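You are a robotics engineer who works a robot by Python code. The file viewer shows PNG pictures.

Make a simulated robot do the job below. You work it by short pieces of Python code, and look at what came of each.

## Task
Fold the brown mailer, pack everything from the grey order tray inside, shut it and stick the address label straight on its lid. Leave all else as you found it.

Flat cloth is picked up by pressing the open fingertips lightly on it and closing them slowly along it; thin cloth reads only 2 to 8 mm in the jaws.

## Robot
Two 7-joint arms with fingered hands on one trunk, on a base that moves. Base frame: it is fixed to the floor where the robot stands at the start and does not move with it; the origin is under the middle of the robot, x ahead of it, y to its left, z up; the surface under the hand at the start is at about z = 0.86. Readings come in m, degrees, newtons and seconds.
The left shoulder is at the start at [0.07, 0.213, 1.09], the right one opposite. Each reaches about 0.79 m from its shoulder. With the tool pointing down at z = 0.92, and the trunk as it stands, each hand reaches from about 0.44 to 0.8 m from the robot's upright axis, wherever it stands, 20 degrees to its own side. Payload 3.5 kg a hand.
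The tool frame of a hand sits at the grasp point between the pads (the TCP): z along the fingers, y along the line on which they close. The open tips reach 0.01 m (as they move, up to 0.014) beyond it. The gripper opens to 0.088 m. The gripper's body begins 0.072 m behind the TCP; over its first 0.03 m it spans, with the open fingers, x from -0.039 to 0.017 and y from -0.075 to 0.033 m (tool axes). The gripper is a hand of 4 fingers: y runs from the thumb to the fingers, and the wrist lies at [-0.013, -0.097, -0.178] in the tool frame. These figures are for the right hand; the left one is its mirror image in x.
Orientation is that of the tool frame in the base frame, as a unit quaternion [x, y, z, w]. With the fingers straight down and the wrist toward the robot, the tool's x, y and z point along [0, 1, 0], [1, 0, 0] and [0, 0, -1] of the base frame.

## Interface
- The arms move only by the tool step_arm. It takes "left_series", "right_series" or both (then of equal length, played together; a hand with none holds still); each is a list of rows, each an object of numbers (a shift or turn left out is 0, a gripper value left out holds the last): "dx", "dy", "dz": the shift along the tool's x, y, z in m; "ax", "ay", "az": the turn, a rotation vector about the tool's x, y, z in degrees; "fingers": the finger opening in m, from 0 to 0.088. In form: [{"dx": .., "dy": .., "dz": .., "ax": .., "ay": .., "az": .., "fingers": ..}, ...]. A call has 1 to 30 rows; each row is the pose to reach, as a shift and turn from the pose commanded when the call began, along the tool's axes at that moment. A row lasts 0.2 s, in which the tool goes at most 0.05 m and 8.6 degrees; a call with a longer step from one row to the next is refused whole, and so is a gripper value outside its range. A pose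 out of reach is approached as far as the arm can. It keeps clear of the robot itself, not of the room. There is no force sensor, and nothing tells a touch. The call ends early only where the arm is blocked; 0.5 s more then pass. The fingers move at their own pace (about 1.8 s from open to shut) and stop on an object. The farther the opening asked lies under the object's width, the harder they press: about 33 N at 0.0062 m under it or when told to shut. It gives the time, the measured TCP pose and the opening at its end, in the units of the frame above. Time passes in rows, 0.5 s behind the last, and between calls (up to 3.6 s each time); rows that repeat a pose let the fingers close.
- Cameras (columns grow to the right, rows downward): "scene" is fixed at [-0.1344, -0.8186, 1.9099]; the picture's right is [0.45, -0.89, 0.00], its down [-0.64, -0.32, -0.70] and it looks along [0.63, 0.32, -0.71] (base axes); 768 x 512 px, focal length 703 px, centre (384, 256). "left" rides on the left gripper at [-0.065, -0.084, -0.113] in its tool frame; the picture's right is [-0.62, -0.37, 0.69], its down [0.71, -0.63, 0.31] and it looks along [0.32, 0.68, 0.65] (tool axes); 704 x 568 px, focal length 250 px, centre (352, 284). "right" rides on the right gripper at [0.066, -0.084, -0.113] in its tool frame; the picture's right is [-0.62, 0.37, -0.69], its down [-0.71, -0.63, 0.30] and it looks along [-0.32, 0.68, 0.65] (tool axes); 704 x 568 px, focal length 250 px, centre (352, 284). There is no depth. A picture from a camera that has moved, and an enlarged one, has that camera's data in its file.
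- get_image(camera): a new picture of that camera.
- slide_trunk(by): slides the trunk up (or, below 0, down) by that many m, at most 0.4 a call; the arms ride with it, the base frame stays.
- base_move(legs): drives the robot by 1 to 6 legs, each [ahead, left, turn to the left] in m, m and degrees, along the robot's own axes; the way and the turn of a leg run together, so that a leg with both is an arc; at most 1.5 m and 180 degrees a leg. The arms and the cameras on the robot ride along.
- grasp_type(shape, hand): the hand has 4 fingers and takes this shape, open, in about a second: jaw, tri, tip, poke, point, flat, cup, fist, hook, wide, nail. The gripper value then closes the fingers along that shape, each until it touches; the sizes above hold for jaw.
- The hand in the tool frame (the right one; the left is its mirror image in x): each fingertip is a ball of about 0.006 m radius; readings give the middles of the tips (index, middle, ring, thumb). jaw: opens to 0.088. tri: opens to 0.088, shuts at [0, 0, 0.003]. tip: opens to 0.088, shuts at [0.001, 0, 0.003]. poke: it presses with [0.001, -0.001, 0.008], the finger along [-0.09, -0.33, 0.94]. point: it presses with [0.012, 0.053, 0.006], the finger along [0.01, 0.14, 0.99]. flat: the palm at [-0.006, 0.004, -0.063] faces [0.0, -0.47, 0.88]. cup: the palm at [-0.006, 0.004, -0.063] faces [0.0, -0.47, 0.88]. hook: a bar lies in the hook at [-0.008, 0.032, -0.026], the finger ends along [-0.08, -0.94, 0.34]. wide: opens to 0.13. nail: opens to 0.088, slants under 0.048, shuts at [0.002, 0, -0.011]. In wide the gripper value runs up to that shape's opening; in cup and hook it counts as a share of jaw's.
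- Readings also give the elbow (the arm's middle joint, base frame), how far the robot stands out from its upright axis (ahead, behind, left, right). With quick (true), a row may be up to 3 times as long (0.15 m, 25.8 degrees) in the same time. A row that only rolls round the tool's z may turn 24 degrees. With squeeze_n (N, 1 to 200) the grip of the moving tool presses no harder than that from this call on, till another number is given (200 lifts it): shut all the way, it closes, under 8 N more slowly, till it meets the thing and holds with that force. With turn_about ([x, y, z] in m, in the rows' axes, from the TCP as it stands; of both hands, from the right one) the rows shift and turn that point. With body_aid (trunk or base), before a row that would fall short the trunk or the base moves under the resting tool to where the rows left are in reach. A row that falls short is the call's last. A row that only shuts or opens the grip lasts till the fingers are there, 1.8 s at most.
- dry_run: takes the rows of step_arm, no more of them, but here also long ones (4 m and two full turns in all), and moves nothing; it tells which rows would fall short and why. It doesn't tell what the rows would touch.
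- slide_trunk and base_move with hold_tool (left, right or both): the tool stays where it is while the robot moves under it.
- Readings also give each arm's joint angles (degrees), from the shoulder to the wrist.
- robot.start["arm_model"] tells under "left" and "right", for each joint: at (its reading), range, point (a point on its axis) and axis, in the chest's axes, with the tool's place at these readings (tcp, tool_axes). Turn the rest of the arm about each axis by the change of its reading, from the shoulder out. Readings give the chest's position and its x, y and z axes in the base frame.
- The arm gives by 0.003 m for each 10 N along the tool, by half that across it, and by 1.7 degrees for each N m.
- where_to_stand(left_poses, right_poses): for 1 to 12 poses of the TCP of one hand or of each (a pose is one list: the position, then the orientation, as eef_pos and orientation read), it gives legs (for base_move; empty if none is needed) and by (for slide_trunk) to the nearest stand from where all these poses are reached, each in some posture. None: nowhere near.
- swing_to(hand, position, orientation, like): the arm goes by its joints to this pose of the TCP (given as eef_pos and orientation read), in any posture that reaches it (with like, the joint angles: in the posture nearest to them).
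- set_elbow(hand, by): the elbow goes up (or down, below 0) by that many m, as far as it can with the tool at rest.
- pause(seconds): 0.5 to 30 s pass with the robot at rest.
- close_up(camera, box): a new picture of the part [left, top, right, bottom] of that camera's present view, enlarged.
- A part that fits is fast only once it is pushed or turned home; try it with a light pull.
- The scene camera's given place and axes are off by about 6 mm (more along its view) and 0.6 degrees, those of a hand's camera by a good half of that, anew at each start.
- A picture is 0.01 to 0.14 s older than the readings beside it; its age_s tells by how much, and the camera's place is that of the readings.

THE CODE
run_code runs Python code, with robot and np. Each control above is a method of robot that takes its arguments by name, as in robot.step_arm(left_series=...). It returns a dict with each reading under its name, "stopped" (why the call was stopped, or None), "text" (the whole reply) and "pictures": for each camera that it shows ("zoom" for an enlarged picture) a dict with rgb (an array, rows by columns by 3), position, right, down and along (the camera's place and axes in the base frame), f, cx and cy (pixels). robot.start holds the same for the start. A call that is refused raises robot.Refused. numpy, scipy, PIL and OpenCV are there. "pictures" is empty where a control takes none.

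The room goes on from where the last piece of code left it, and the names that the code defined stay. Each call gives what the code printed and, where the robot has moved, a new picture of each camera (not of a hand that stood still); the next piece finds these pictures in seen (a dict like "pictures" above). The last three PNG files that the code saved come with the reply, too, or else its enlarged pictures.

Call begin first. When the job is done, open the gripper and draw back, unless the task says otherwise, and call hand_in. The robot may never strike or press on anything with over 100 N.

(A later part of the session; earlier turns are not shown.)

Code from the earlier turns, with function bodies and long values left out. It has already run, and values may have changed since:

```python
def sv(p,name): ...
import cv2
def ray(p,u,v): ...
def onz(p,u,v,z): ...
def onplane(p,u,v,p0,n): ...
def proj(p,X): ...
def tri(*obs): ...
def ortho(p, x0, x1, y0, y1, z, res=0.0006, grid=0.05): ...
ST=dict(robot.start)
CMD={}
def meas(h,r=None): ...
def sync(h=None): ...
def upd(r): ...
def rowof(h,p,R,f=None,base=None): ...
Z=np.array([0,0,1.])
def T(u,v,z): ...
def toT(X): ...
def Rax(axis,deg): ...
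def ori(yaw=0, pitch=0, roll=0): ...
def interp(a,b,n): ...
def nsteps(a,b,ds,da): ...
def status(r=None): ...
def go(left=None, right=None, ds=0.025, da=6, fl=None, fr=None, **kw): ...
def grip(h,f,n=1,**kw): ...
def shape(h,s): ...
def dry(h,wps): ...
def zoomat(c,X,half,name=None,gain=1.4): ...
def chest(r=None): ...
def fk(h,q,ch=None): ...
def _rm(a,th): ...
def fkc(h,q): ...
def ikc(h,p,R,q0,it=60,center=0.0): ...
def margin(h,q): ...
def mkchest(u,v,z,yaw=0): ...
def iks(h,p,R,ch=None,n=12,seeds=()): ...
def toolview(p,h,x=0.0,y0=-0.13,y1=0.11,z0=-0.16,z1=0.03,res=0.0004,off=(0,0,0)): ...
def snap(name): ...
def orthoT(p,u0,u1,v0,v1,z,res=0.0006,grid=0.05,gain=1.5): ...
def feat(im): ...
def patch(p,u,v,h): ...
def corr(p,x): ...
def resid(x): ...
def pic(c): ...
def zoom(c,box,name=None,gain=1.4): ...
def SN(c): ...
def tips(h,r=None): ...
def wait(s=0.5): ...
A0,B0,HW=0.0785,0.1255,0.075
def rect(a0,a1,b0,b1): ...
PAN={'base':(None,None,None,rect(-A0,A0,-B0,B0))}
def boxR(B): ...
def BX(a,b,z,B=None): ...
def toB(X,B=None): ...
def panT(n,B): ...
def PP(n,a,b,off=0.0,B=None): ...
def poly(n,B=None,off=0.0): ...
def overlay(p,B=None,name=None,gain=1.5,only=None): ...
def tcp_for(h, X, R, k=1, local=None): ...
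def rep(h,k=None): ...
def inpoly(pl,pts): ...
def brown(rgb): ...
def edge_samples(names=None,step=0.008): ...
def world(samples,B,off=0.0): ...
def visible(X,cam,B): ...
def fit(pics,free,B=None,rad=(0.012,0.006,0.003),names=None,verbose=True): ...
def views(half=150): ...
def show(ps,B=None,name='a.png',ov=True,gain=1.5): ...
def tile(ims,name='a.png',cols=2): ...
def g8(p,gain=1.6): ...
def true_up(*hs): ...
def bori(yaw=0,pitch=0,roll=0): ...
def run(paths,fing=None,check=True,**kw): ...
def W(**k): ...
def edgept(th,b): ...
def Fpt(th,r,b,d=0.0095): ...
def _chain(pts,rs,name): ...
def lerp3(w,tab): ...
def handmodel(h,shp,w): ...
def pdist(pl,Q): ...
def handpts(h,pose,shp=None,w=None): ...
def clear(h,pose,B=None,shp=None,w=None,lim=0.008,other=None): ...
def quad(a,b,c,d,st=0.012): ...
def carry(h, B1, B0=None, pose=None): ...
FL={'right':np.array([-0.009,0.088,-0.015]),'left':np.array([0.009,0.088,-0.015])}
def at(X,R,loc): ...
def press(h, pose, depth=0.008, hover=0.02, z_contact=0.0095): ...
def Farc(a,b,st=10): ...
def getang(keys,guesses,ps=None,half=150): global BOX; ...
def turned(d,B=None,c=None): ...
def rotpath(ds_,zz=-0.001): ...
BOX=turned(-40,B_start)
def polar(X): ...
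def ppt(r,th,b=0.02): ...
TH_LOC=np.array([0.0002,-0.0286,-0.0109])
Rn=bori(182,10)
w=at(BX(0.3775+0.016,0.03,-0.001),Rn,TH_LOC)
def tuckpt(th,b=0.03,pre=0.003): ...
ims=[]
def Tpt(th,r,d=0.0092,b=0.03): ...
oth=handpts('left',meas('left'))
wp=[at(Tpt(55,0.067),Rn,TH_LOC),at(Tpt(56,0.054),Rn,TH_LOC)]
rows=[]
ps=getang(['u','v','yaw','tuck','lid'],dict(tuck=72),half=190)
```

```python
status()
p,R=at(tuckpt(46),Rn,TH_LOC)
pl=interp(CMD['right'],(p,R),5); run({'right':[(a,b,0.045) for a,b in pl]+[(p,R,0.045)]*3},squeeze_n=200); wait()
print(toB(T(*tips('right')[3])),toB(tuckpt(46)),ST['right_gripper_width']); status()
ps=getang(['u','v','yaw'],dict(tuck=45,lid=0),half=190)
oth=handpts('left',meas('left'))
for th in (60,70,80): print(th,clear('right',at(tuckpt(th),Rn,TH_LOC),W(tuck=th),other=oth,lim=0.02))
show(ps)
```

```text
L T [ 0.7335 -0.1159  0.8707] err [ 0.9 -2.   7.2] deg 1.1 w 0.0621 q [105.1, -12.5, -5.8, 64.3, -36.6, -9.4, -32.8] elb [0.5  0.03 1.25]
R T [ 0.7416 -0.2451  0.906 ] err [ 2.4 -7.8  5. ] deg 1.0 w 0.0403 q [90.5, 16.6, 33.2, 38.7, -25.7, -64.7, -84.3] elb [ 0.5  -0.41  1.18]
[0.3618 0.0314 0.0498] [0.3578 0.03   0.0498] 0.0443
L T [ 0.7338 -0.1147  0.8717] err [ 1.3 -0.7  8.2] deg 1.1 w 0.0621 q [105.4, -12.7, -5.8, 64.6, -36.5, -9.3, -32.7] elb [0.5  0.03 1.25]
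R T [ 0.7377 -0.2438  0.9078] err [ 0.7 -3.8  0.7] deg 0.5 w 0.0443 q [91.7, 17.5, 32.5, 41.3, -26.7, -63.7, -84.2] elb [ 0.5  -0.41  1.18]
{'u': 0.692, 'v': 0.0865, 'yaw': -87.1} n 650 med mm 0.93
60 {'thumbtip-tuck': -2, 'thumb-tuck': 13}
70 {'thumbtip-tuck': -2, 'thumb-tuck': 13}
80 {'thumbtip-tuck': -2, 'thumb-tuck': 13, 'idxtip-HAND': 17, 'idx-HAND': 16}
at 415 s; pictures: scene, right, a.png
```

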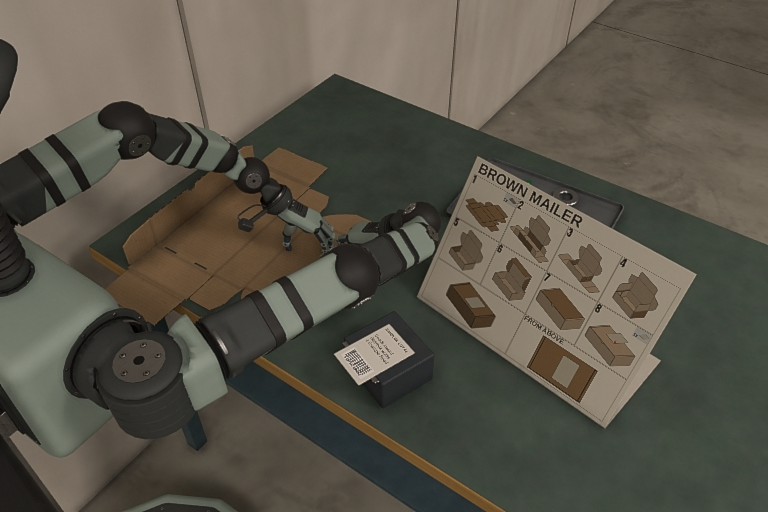

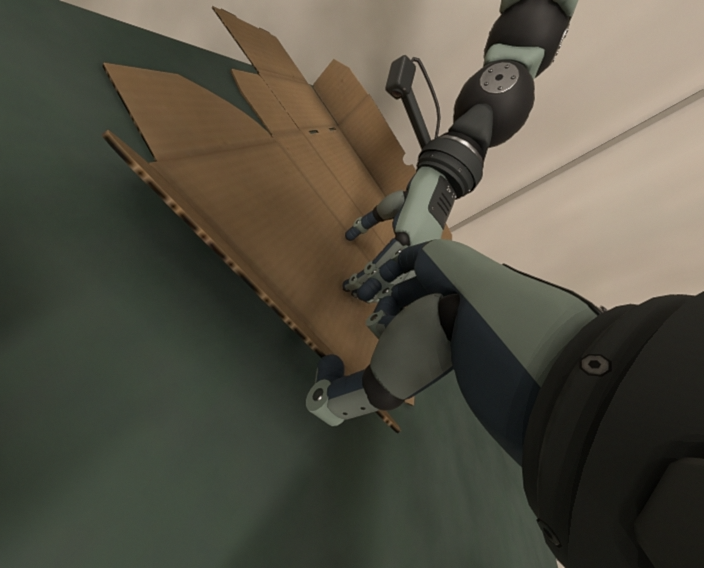

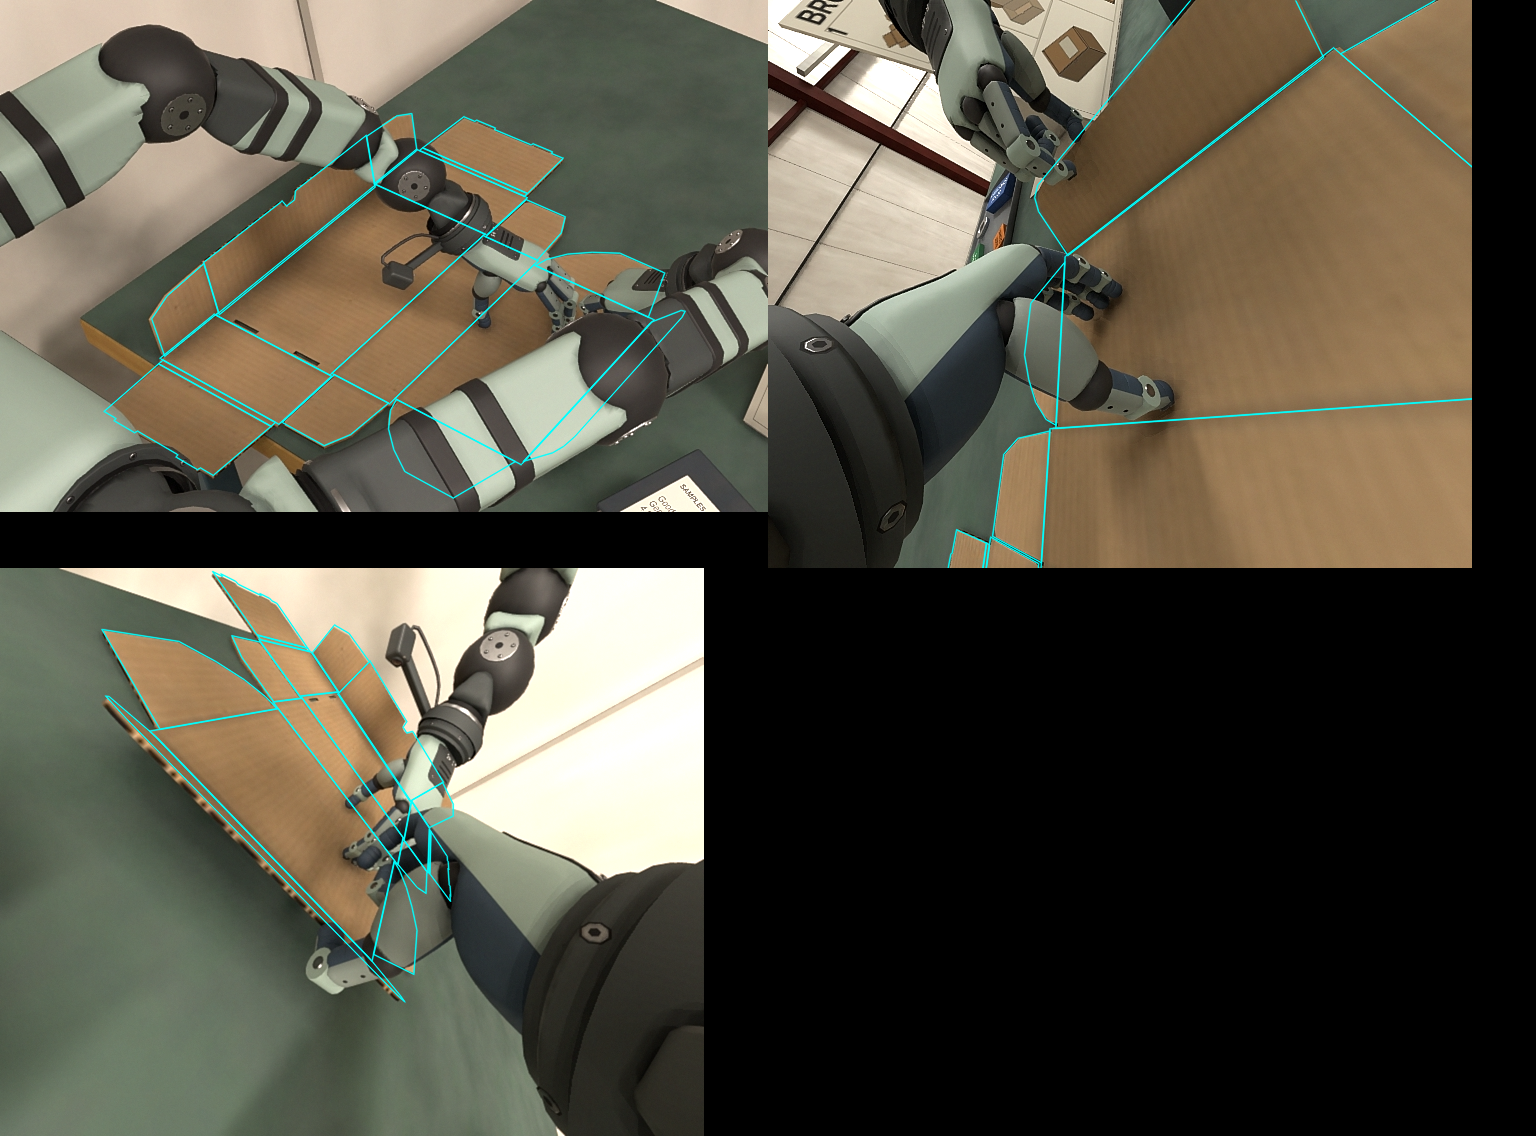

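```python
go(right=[at(tuckpt(th,pre=0.002),Rn,TH_LOC) for th in range(50,86,5)],ds=0.004); wait(); print(toB(T(*tips('right')[3])),toB(tuckpt(85,pre=0.002)))
go(right=[at(tuckpt(th,pre=0.0),Rn,TH_LOC) for th in range(80,39,-5)],ds=0.005); wait()
p=CMD['right'][0]; go(right=[(p+boxR(BOX).apply([0.004,0,0.012]),None),(p+boxR(BOX).apply([0.0,0,0.08]),None)],ds=0.008); wait()
ps=getang(['u','v','yaw','tuck'],dict(tuck=48),half=190); show(ps)
```

```text
[0.319  0.0294 0.0696] [0.3169 0.03   0.0719]
{'u': 0.6919, 'v': 0.0862, 'yaw': -87.1, 'tuck': 50.8} n 744 med mm 0.96
at 427 s; pictures: scene, right, a.png
```

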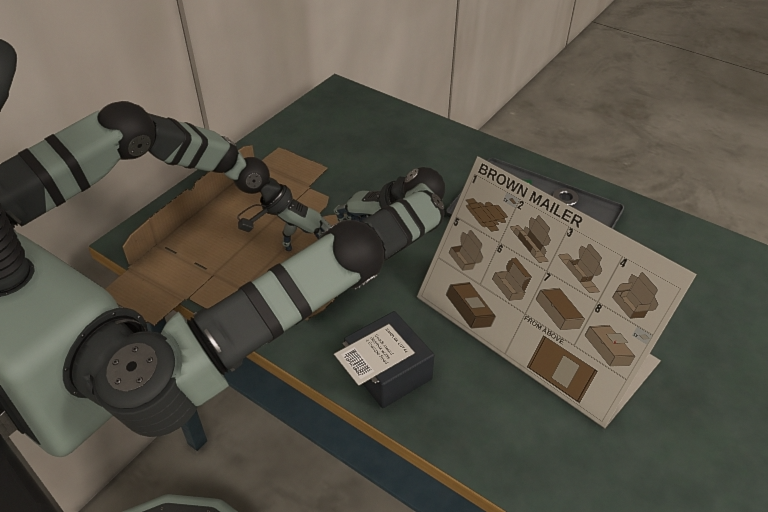

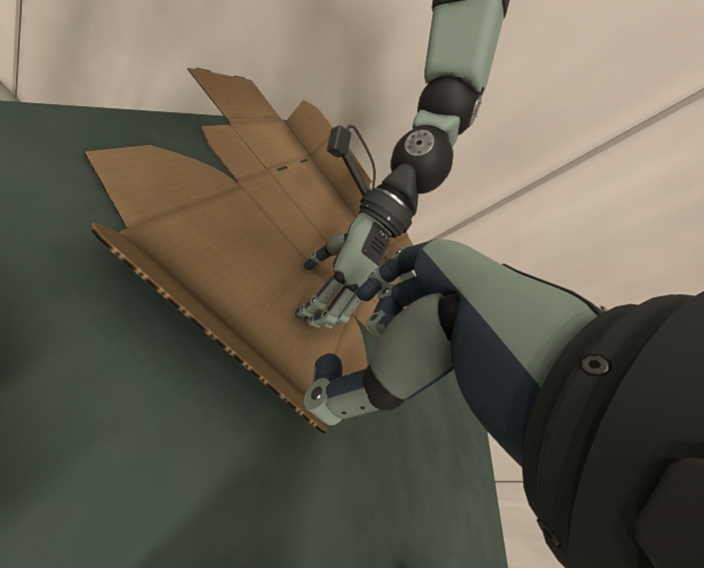

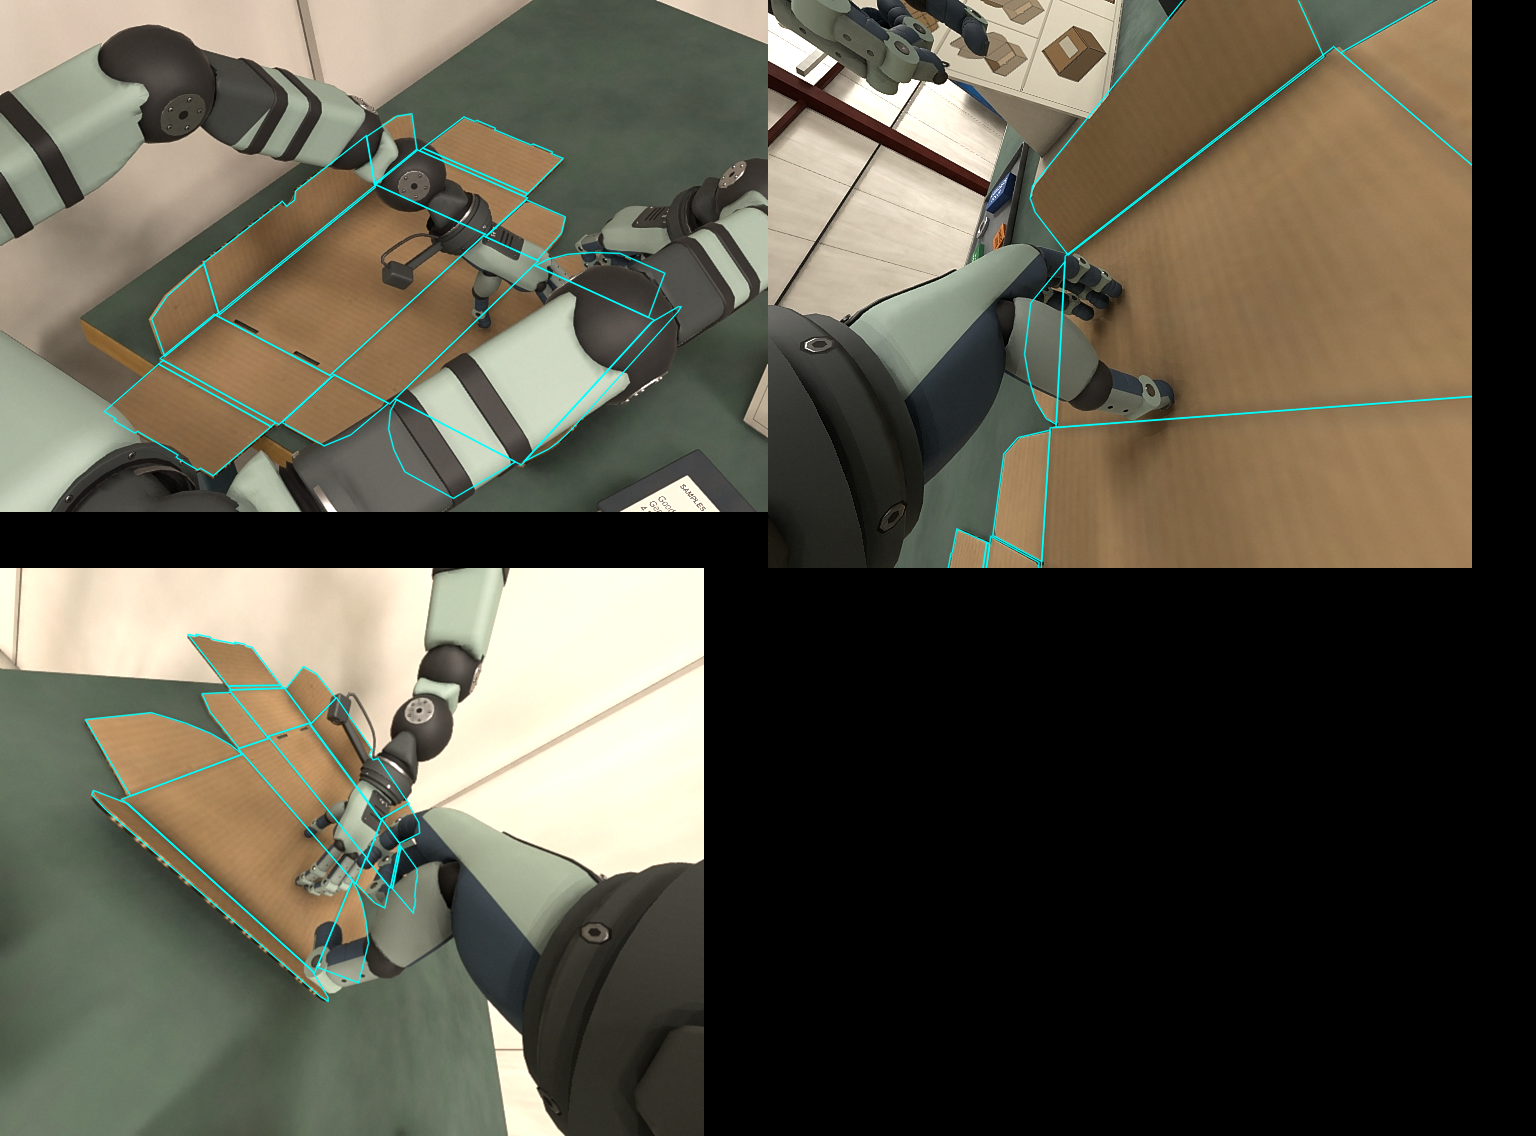

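```python
BOX.update(B=0,lid=0)
def worst(h,pose,B,shp,w,names):
    nm,X,r=handpts(h,pose,shp,w); best=(9,'')
    for n in names:
        R,t=panT(n,B); d=pdist(PAN[n][3],(X-t)@R)-r; i=d.argmin(); best=min(best,(round(float(d[i])*1000),nm[i]+'-'+n))
    return best
def worst2(h,pose,B,shp,w,names):
    nm,X,r=handpts(h,pose,shp,w); out=[]
    for n in names:
        R,t=panT(n,B); d=pdist(PAN[n][3],(X-t)@R)-r; i=d.argmin(); out.append((round(float(d[i])*1000),str(nm[i])+'-'+n))
    return min(out)
res_=[]
for shp,wd in (('jaw',0.06),('flat',0)):
  for yw in (5,25,45,65,87):
    for pt in (0,15):
      for a in (-0.05,-0.035,-0.02):
        for b in (-0.11,-0.08,0.0):
          R=bori(yw,pt)
          if shp=='flat': p=at(BX(a,b,0.006),R,FL['left'])[0]
          else: p=at(BX(a,b,0.006),R,np.array([0.009,0.036,0.003]))[0]
          c1=min(worst2('left',(p,R),W(B=th),shp,wd,['B','lid','tuck','wR','eBR']) for th in (120,126,132)); c2=worst2('left',(p,R),BOX,shp,wd,['F','eFR'])
          nm,X,r=handpts('left',(p,R),shp,wd); vmax=(toT(X)[:,1]+r).max()
          if c1[0]>-3 and c2[0]>-1 and vmax<0.33: res_.append((shp,yw,pt,a,b,c1,c2,round(vmax,2)))
for x in res_: print(x)
```

```text
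('jaw', 5, 0, -0.05, -0.11, (-2, 'flange-tuck'), (2, 'palm-F'), np.float64(0.31))
('jaw', 25, 0, -0.05, -0.11, (10, 'flange-tuck'), (0, 'palm-F'), np.float64(0.3))
('jaw', 25, 0, -0.05, -0.08, (-1, 'flange-tuck'), (0, 'palm-F'), np.float64(0.3))
('jaw', 25, 0, -0.035, -0.11, (9, 'flange-tuck'), (1, 'thumbbase-eFR'), np.float64(0.28))
('jaw', 45, 0, -0.02, -0.11, (-1, 'flange-wR'), (1, 'thumbbase-eFR'), np.float64(0.24))
('jaw', 65, 15, -0.02, -0.11, (9, 'palm-wR'), (1, 'palm-eFR'), np.float64(0.22))
('jaw', 87, 15, -0.035, -0.11, (2, 'palm-wR'), (7, 'palm-eFR'), np.float64(0.17))
('flat', 87, 0, -0.035, -0.11, (18, 'palm-wR'), (7, 'palm-eFR'), np.float64(0.17))
('flat', 87, 0, -0.035, -0.08, (5, 'palm-wR'), (3, 'palm-eFR'), np.float64(0.17))
('flat', 87, 0, -0.02, -0.11, (10, 'thumb-eBR'), (22, 'palm-eFR'), np.float64(0.15))
('flat', 87, 15, -0.035, -0.11, (30, 'thumbtip-eBR'), (6, 'palm-eFR'), np.float64(0.17))
('flat', 87, 15, -0.02, -0.11, (19, 'thumbtip-eBR'), (20, 'palm-eFR'), np.float64(0.15))
('flat', 87, 15, -0.02, -0.08, (19, 'thumbtip-eBR'), (14, 'palm-eFR'), np.float64(0.15))
at 427 s; pictures: none, as the robot has not moved
```

```python
R=bori(25,0); hp=at(BX(-0.033,-0.105,0.0),R,np.array([0.009,0.036,0.0])); hold=hp
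go(left=[(CMD['left'][0]+Z*0.11,None),(hold[0]+Z*0.115,R)],right=[(T(0.70,-0.30,1.02),bori(172,5))]*2,fl=0.06); shape('right','flat'); true_up('left'); status()
ps=getang(['u','v','yaw','tuck'],{},half=190)
hold=at(BX(-0.033,-0.105,0.0),R,np.array([0.009,0.036,0.0]))
Rf=bori(172,3)
def cpt(th,x,y,b):
    # point in the frame of a straight back wall + lid at angle th: x along it from the crease, y toward the inside
    c,s=np.cos(np.radians(th)),np.sin(np.radians(th)); return BX(A0+x*c-y*s,b,x*s+y*c-0.0013)
plan=[(0,0.285,0.010,0.0),(0,0.2505,0.008,0.0)]+[(th,0.247,0.007,0.0-th*0.0008) for th in range(5,51,5)]+[(53,0.240,-0.004,-0.045),(56,0.222,-0.010,-0.05),(60,0.18,-0.010,-0.06),(64,0.13,-0.010,-0.07),(66,0.09,-0.010,-0.08),(68,0.058,-0.010,-0.085)]+[(th,0.058,-0.010,-0.085) for th in (80,90,100,110,120,130,136)]
oth=handpts('left',(hold[0]+Z*0.0095,hold[1]))
for th,x,y,b in plan:
    w=at(cpt(th,x,y,b),Rf,FL['right']); print(th,x,toT(w[0]).round(3),clear('right',w,W(B=th),other=oth,lim=0.004))
print(dry('right',[at(cpt(*p),Rf,FL['right']) for p in plan]))
```

```text
L T [0.5614 0.1404 0.9776] err [ 0.9 -1.  -0.4] deg 0.4 w 0.0622 q [137.7, 9.3, -35.8, 117.7, -57.6, -15.7, -75.6] elb [0.42 0.16 1.4 ]
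R T [ 0.6969 -0.3011  1.0176] err [-3.2 -1.1 -2.4] deg 0.4 w 0.0 q [124.9, 27.5, 16.1, 77.5, -21.6, -51.6, -80.5] elb [ 0.44 -0.46  1.32]
{'u': 0.6919, 'v': 0.0867, 'yaw': -87.2, 'tuck': 50.4} n 1045 med mm 0.96
0 0.285 [ 0.693 -0.362  0.852] {'cam-DISP': -1}
0 0.2505 [ 0.691 -0.328  0.85 ] {'midtip-tuck': 3, 'midtip-table': 4, 'cam-DISP': -3}
5 0.247 [ 0.687 -0.323  0.871] {'midtip-tuck': 1}
10 0.247 [ 0.682 -0.32   0.892] {'midtip-tuck': 1}
15 0.247 [ 0.678 -0.315  0.913] {'midtip-tuck': 1}
20 0.247 [ 0.674 -0.308  0.933] {'midtip-tuck': 1}
25 0.247 [ 0.669 -0.299  0.953] {'midtip-tuck': 1}
30 0.247 [ 0.665 -0.289  0.972] {'midtip-tuck': 1}
35 0.247 [ 0.66  -0.277  0.99 ] {'midtip-tuck': 1}
40 0.247 [ 0.656 -0.264  1.006] {'midtip-tuck': 1}
45 0.247 [ 0.651 -0.249  1.022] {'midtip-tuck': 1}
50 0.247 [ 0.646 -0.233  1.036] {'midtip-tuck': 1}
53 0.24 [ 0.641 -0.227  1.031] {'midtip-tuck': 3}
56 0.222 [ 0.635 -0.212  1.021] {'midtip-lid': 2}
60 0.18 [ 0.624 -0.179  0.993] {'midtip-lid': 2}
64 0.13 [ 0.612 -0.147  0.955] {'midtip-lid': 2}
66 0.09 [ 0.601 -0.127  0.92 ] {'midtip-lid': 2}
68 0.058 [ 0.595 -0.113  0.892] {'midtip-B': 2}
80 0.058 [ 0.595 -0.102  0.897] {'midtip-B': 2}
90 0.058 [ 0.594 -0.092  0.9  ] {'midtip-B': 2}
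100 0.058 [ 0.594 -0.082  0.901] {'midtip-B': 2}
110 0.058 [ 0.593 -0.071  0.9  ] {'midtip-B': 2}
120 0.058 [ 0.593 -0.061  0.897] {'midtip-B': 2}
130 0.058 [ 0.592 -0.052  0.893] {'midtip-B': 2}
136 0.058 [ 0.592 -0.047  0.89 ] {'midtip-B': 2}
every row is in reach
at 434 s; pictures: scene, right, left, 760_zoom.png
```

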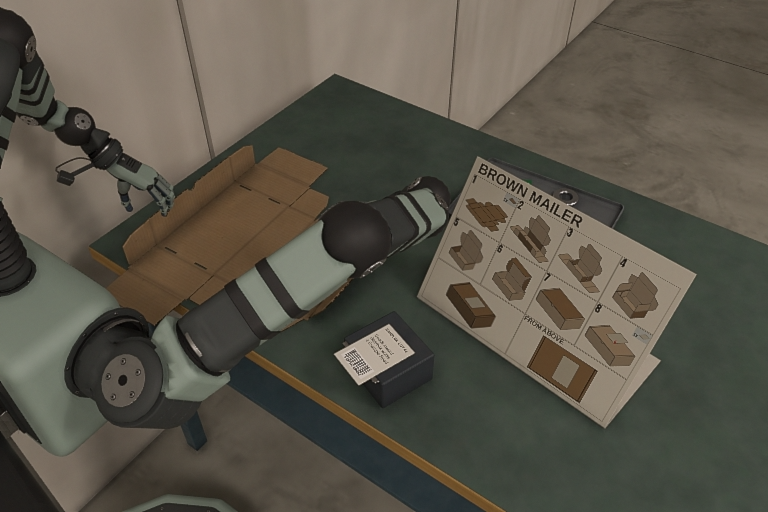

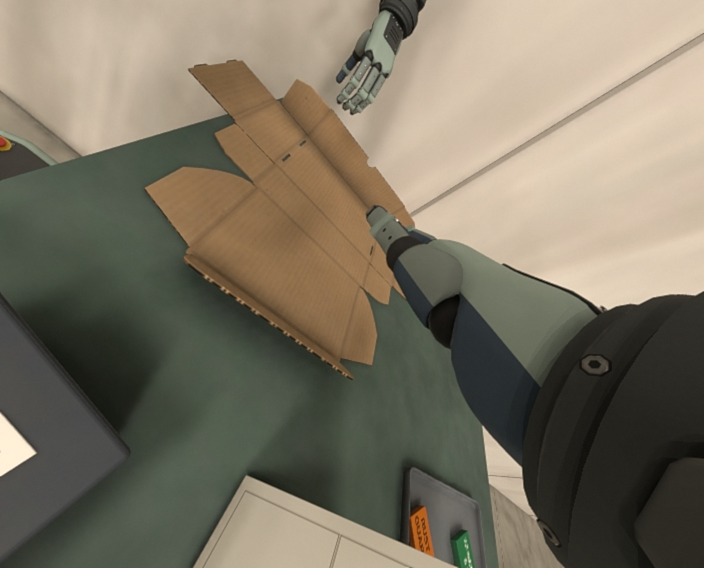

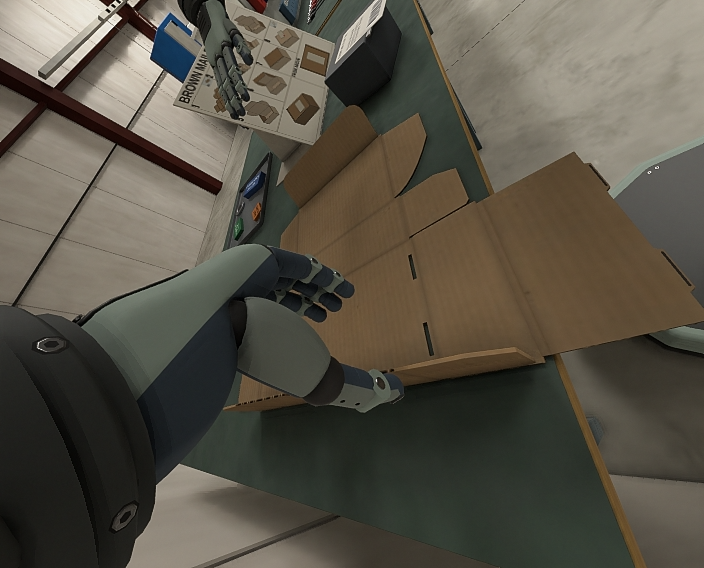

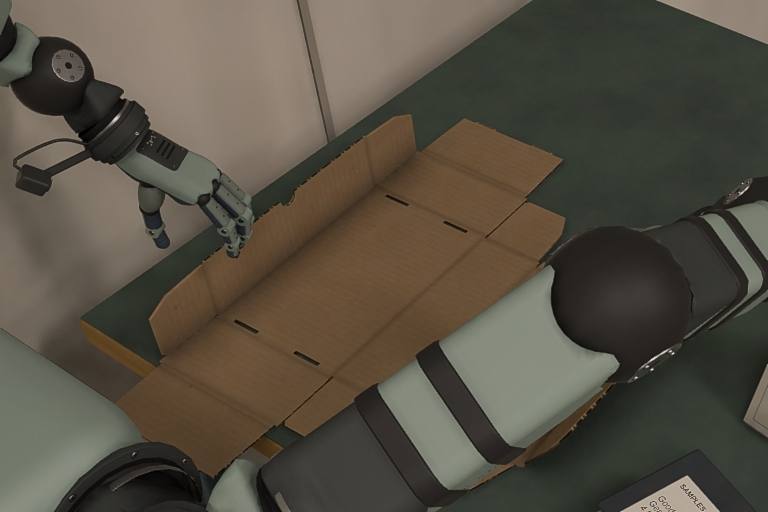

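```python
go(left=(hold[0]+Z*0.04,hold[1]),ds=0.015); press('left',hold,0.011)
Rf0=bori(172,-1)
w0=at(cpt(0,0.288,0.012,0.0),Rf0,FL['right'])
go(right=[(w0[0]+Z*0.08,Rf0),(w0[0]+Z*0.02,Rf0)],ds=0.02); true_up('right'); print(ST['right_fingertips'],toB(T(*tips('right')[1])))
go(right=[w0,at(cpt(0,0.2505,0.009,0),Rf0,FL['right'])],ds=0.006); wait(); print(toB(T(*tips('right')[1])))
go(right=[at(cpt(*p),Rf0 if p[0]<15 else Rf,FL['right']) for p in plan[2:12]],ds=0.012); wait(); status()
ps=getang(['u','v','yaw','B','lid','tuck'],dict(B=42,lid=10),half=190); show(ps)
```

```text
l cmd [0.5606 0.1421 0.8615] err [ 1.1 -2.4 10.4] idx [0.5735 0.1078 0.8686] mid [0.5855 0.1138 0.8705] thumb [0.5448 0.1732 0.8675] w 0.0611
[[0.0099, 0.0806, -0.0204], [-0.0086, 0.0886, -0.0164], [-0.0269, 0.0825, -0.0203], [0.0342, 0.0481, -0.0395]] [0.3668 0.0007 0.032 ]
[0.3298 0.0023 0.0116]
L T [0.5624 0.1396 0.8705] err [ 1.7 -2.6  9. ] deg 1.7 w 0.0588 q [118.7, 16.0, -27.9, 109.8, -55.8, -3.8, -82.0] elb [0.47 0.18 1.31]
R T [ 0.6496 -0.2332  1.0388] err [ 3.3 -0.4  2.9] deg 0.3 w 0.0 q [134.8, 21.3, 16.5, 93.9, -17.7, -40.5, -76.1] elb [ 0.42 -0.43  1.37]
{'u': 0.6916, 'v': 0.0876, 'yaw': -87.4, 'B': 32.1, 'lid': 20.7, 'tuck': 48.0} n 551 med mm 1.13
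at 453 s; pictures: scene, right, left, a.png
```

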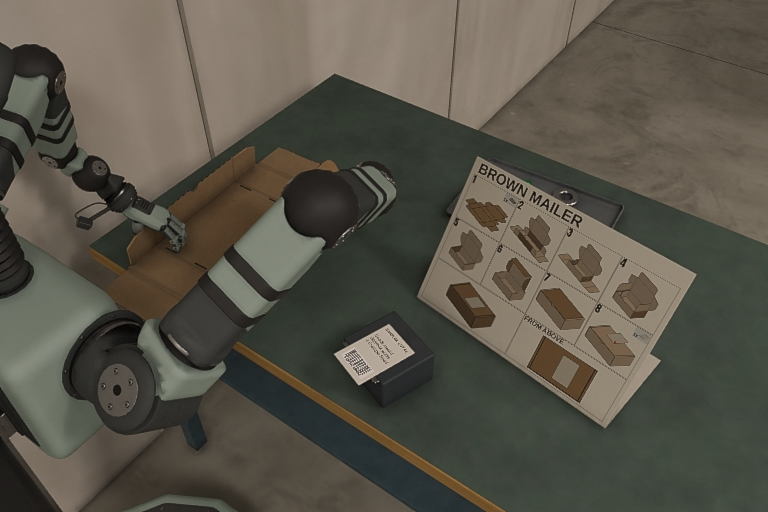

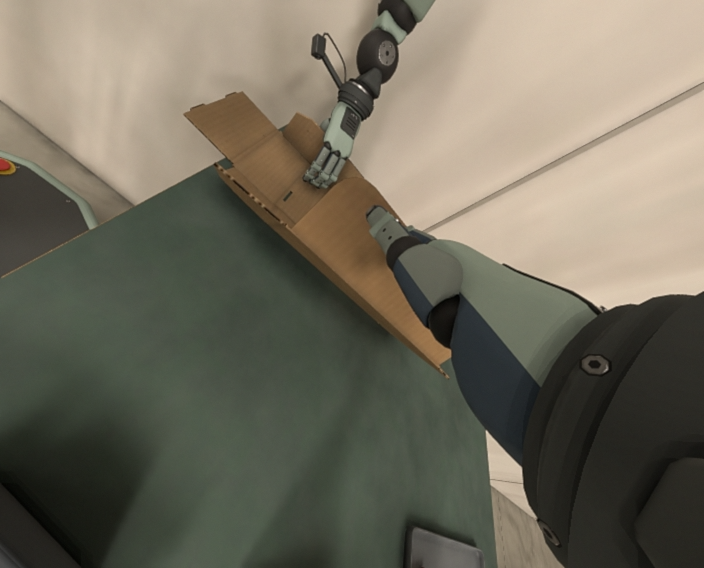

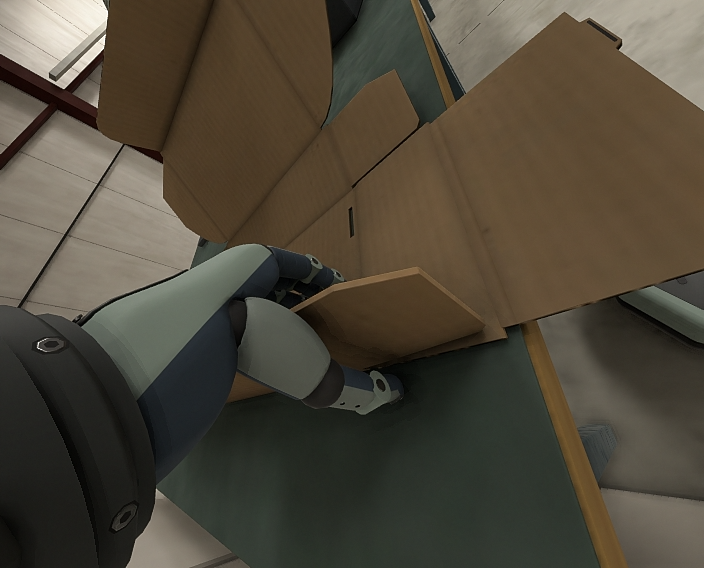

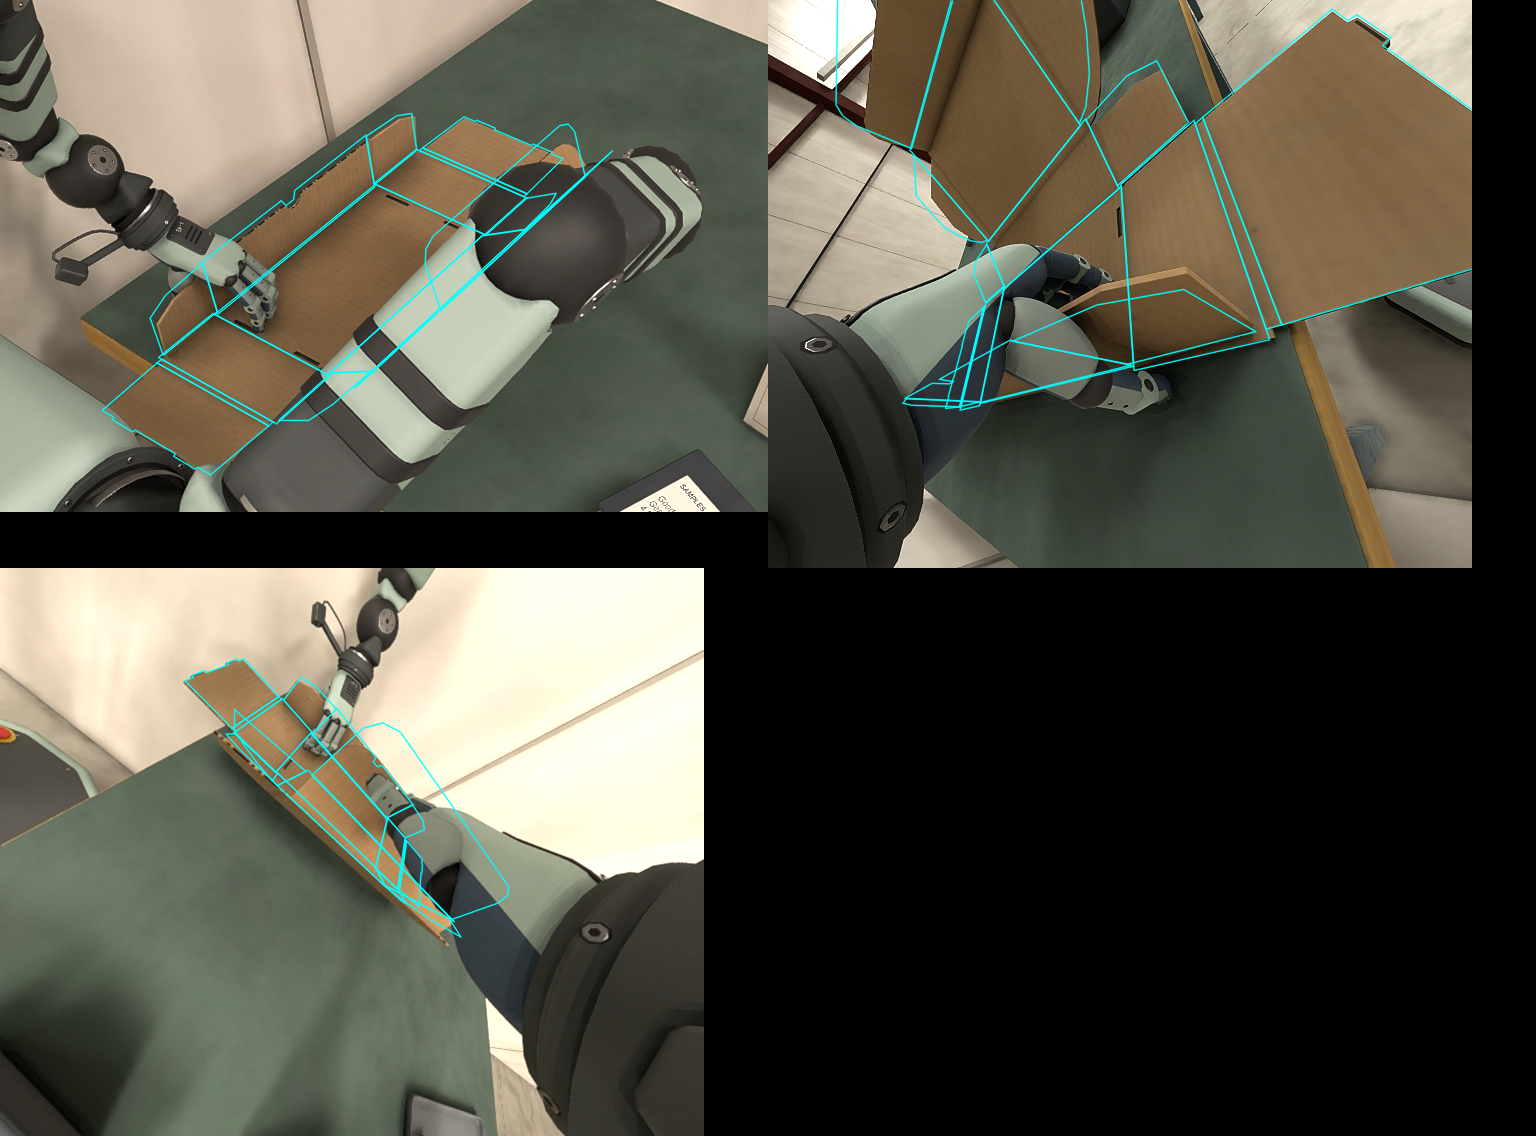

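```python
def score(pics,B,names=None):
    sm=edge_samples(names); X,D=world(sm,B,-0.001); tot=0;cnt=0
    for p in pics:
        if 'G' not in p:
            im=np.log(cv2.GaussianBlur(p['rgb'].astype(np.float32),(0,0),1.2)+8)
            gx=cv2.Sobel(im,cv2.CV_32F,1,0,ksize=3)/4;gy=cv2.Sobel(im,cv2.CV_32F,0,1,ksize=3)/4
            m=cv2.dilate(brown(cv2.GaussianBlur(p['rgb'].astype(np.float32),(0,0),1.2)).astype(np.uint8),np.ones((5,5),np.uint8))
            p['G']=(gx*m[...,None],gy*m[...,None])
        gx,gy=p['G']; H,Wd=gx.shape[:2]
        dep=(X-p['position'])@p['along']; uv=proj(p,X)
        ok=(dep>0.03)&(uv[:,0]>5)&(uv[:,0]<Wd-5)&(uv[:,1]>5)&(uv[:,1]<H-5); ok&=visible(X,p,B)
        if not ok.any(): continue
        tv=proj(p,X[ok]+D[ok]*0.001)-uv[ok]; tv/=np.linalg.norm(tv,axis=1)[:,None]+1e-9; nv=np.c_[-tv[:,1],tv[:,0]]
        s=np.linspace(-1,1,5)[None]*np.maximum(0.0015*p['f']/dep[ok],1.0)[:,None]
        g=(uv[ok][:,None]+nv[:,None]*s[...,None]-0.5).astype(np.float32)
        a=cv2.remap(gx,g[...,0],g[...,1],cv2.INTER_LINEAR);b=cv2.remap(gy,g[...,0],g[...,1],cv2.INTER_LINEAR)
        e=np.abs(a*nv[:,0,None,None]+b*nv[:,1,None,None]).sum(-1).max(1)
        tot+=np.minimum(e/0.3,1).sum()-0.25*ok.sum();cnt+=ok.sum()
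    return round(float(tot),1)
def kids(n): return [n]+[k for c in PAN if PAN[c][0]==n for k in kids(c)]
def search(ps,key,lo,hi,st=2,B=None,names=None):
    B=dict(B or BOX); out=[]
    for x in np.arange(lo,hi+1e-6,st): B[key]=float(x); out.append((score(ps,B,names or [key]),float(x)))
    out.sort(reverse=True); return out[0][1],out[:3]
BOX['F']=search(ps,'F',80,105,1,names=['F','eFL','eFR'])[0]
x=search(ps,'B',10,60,1,names=['B','eBL','eBR']); print(x); BOX['B']=x[0]
x=search(ps,'lid',-10,45,1,names=['lid','wL','wR']); print(x); BOX['lid']=x[0]
x=search(ps,'tuck',35,80,1); print(x); BOX['tuck']=x[0]
BOX=fit(ps,['F','B','lid','tuck'],rad=(0.004,0.003)); show(ps)
R_,t_=panT('tuck',BOX); print('tip in tuck frame',R_.T@(T(*tips('right')[1])-t_))
```

```text
(25.0, [(39.0, 25.0), (38.4, 29.0), (35.8, 31.0)])
(23.0, [(141.4, 23.0), (140.4, 22.0), (132.2, 21.0)])
(74.0, [(64.8, 74.0), (64.0, 75.0), (63.2, 73.0)])
{'F': 98.1, 'B': 21.6, 'lid': 27.5, 'tuck': 69.6} n 853 med mm 0.84
tip in tuck frame [ 0.3649 -0.0353 -0.0121]
at 453 s; pictures: a.png
```

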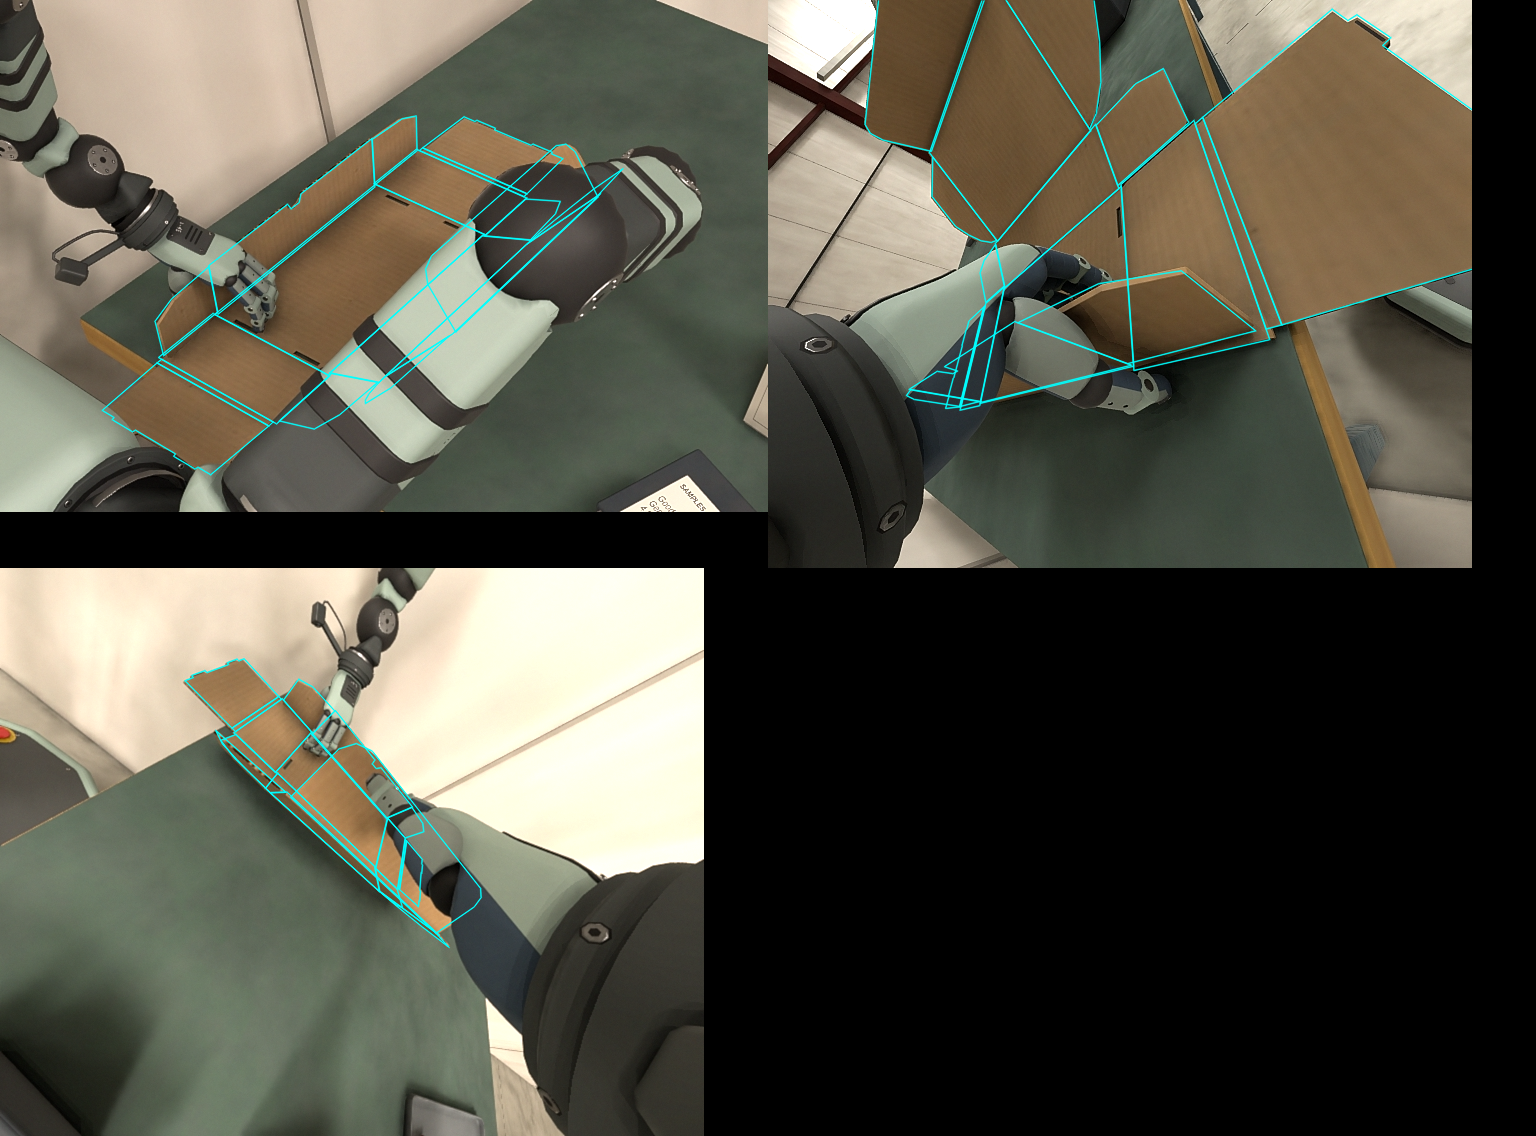

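```python
go(right=[at(cpt(th,0.25,0.012,0.0-th*0.0008),Rf if th>15 else Rf0,FL['right']) for th in (45,35,25,15,8)],ds=0.015); 
go(right=[at(cpt(6,0.29,0.012,0.0),Rf0,FL['right']),at(cpt(20,0.32,0.012,0.0),Rf0,FL['right'])],ds=0.015); wait()
BOX.update(B=0,lid=0,tuck=50); ps=views(190)
x=search(ps,'lid',-4,30,1,names=['lid','wL','wR']); print(x); BOX['lid']=x[0]
x=search(ps,'tuck',35,80,1); print(x); BOX['tuck']=x[0]
BOX=fit(ps,['u','v','yaw','F','B','lid','tuck'],rad=(0.004,0.003)); show(ps)
```

```text
(13.0, [(98.7, 13.0), (84.1, 14.0), (80.3, 15.0)])
(52.0, [(56.0, 52.0), (55.9, 51.0), (55.8, 50.0)])
{'u': 0.6918, 'v': 0.0862, 'yaw': -87.0, 'F': 98.0, 'B': 3.6, 'lid': 7.6, 'tuck': 55.0} n 1037 med mm 0.86
at 460 s; pictures: scene, right, a.png
```

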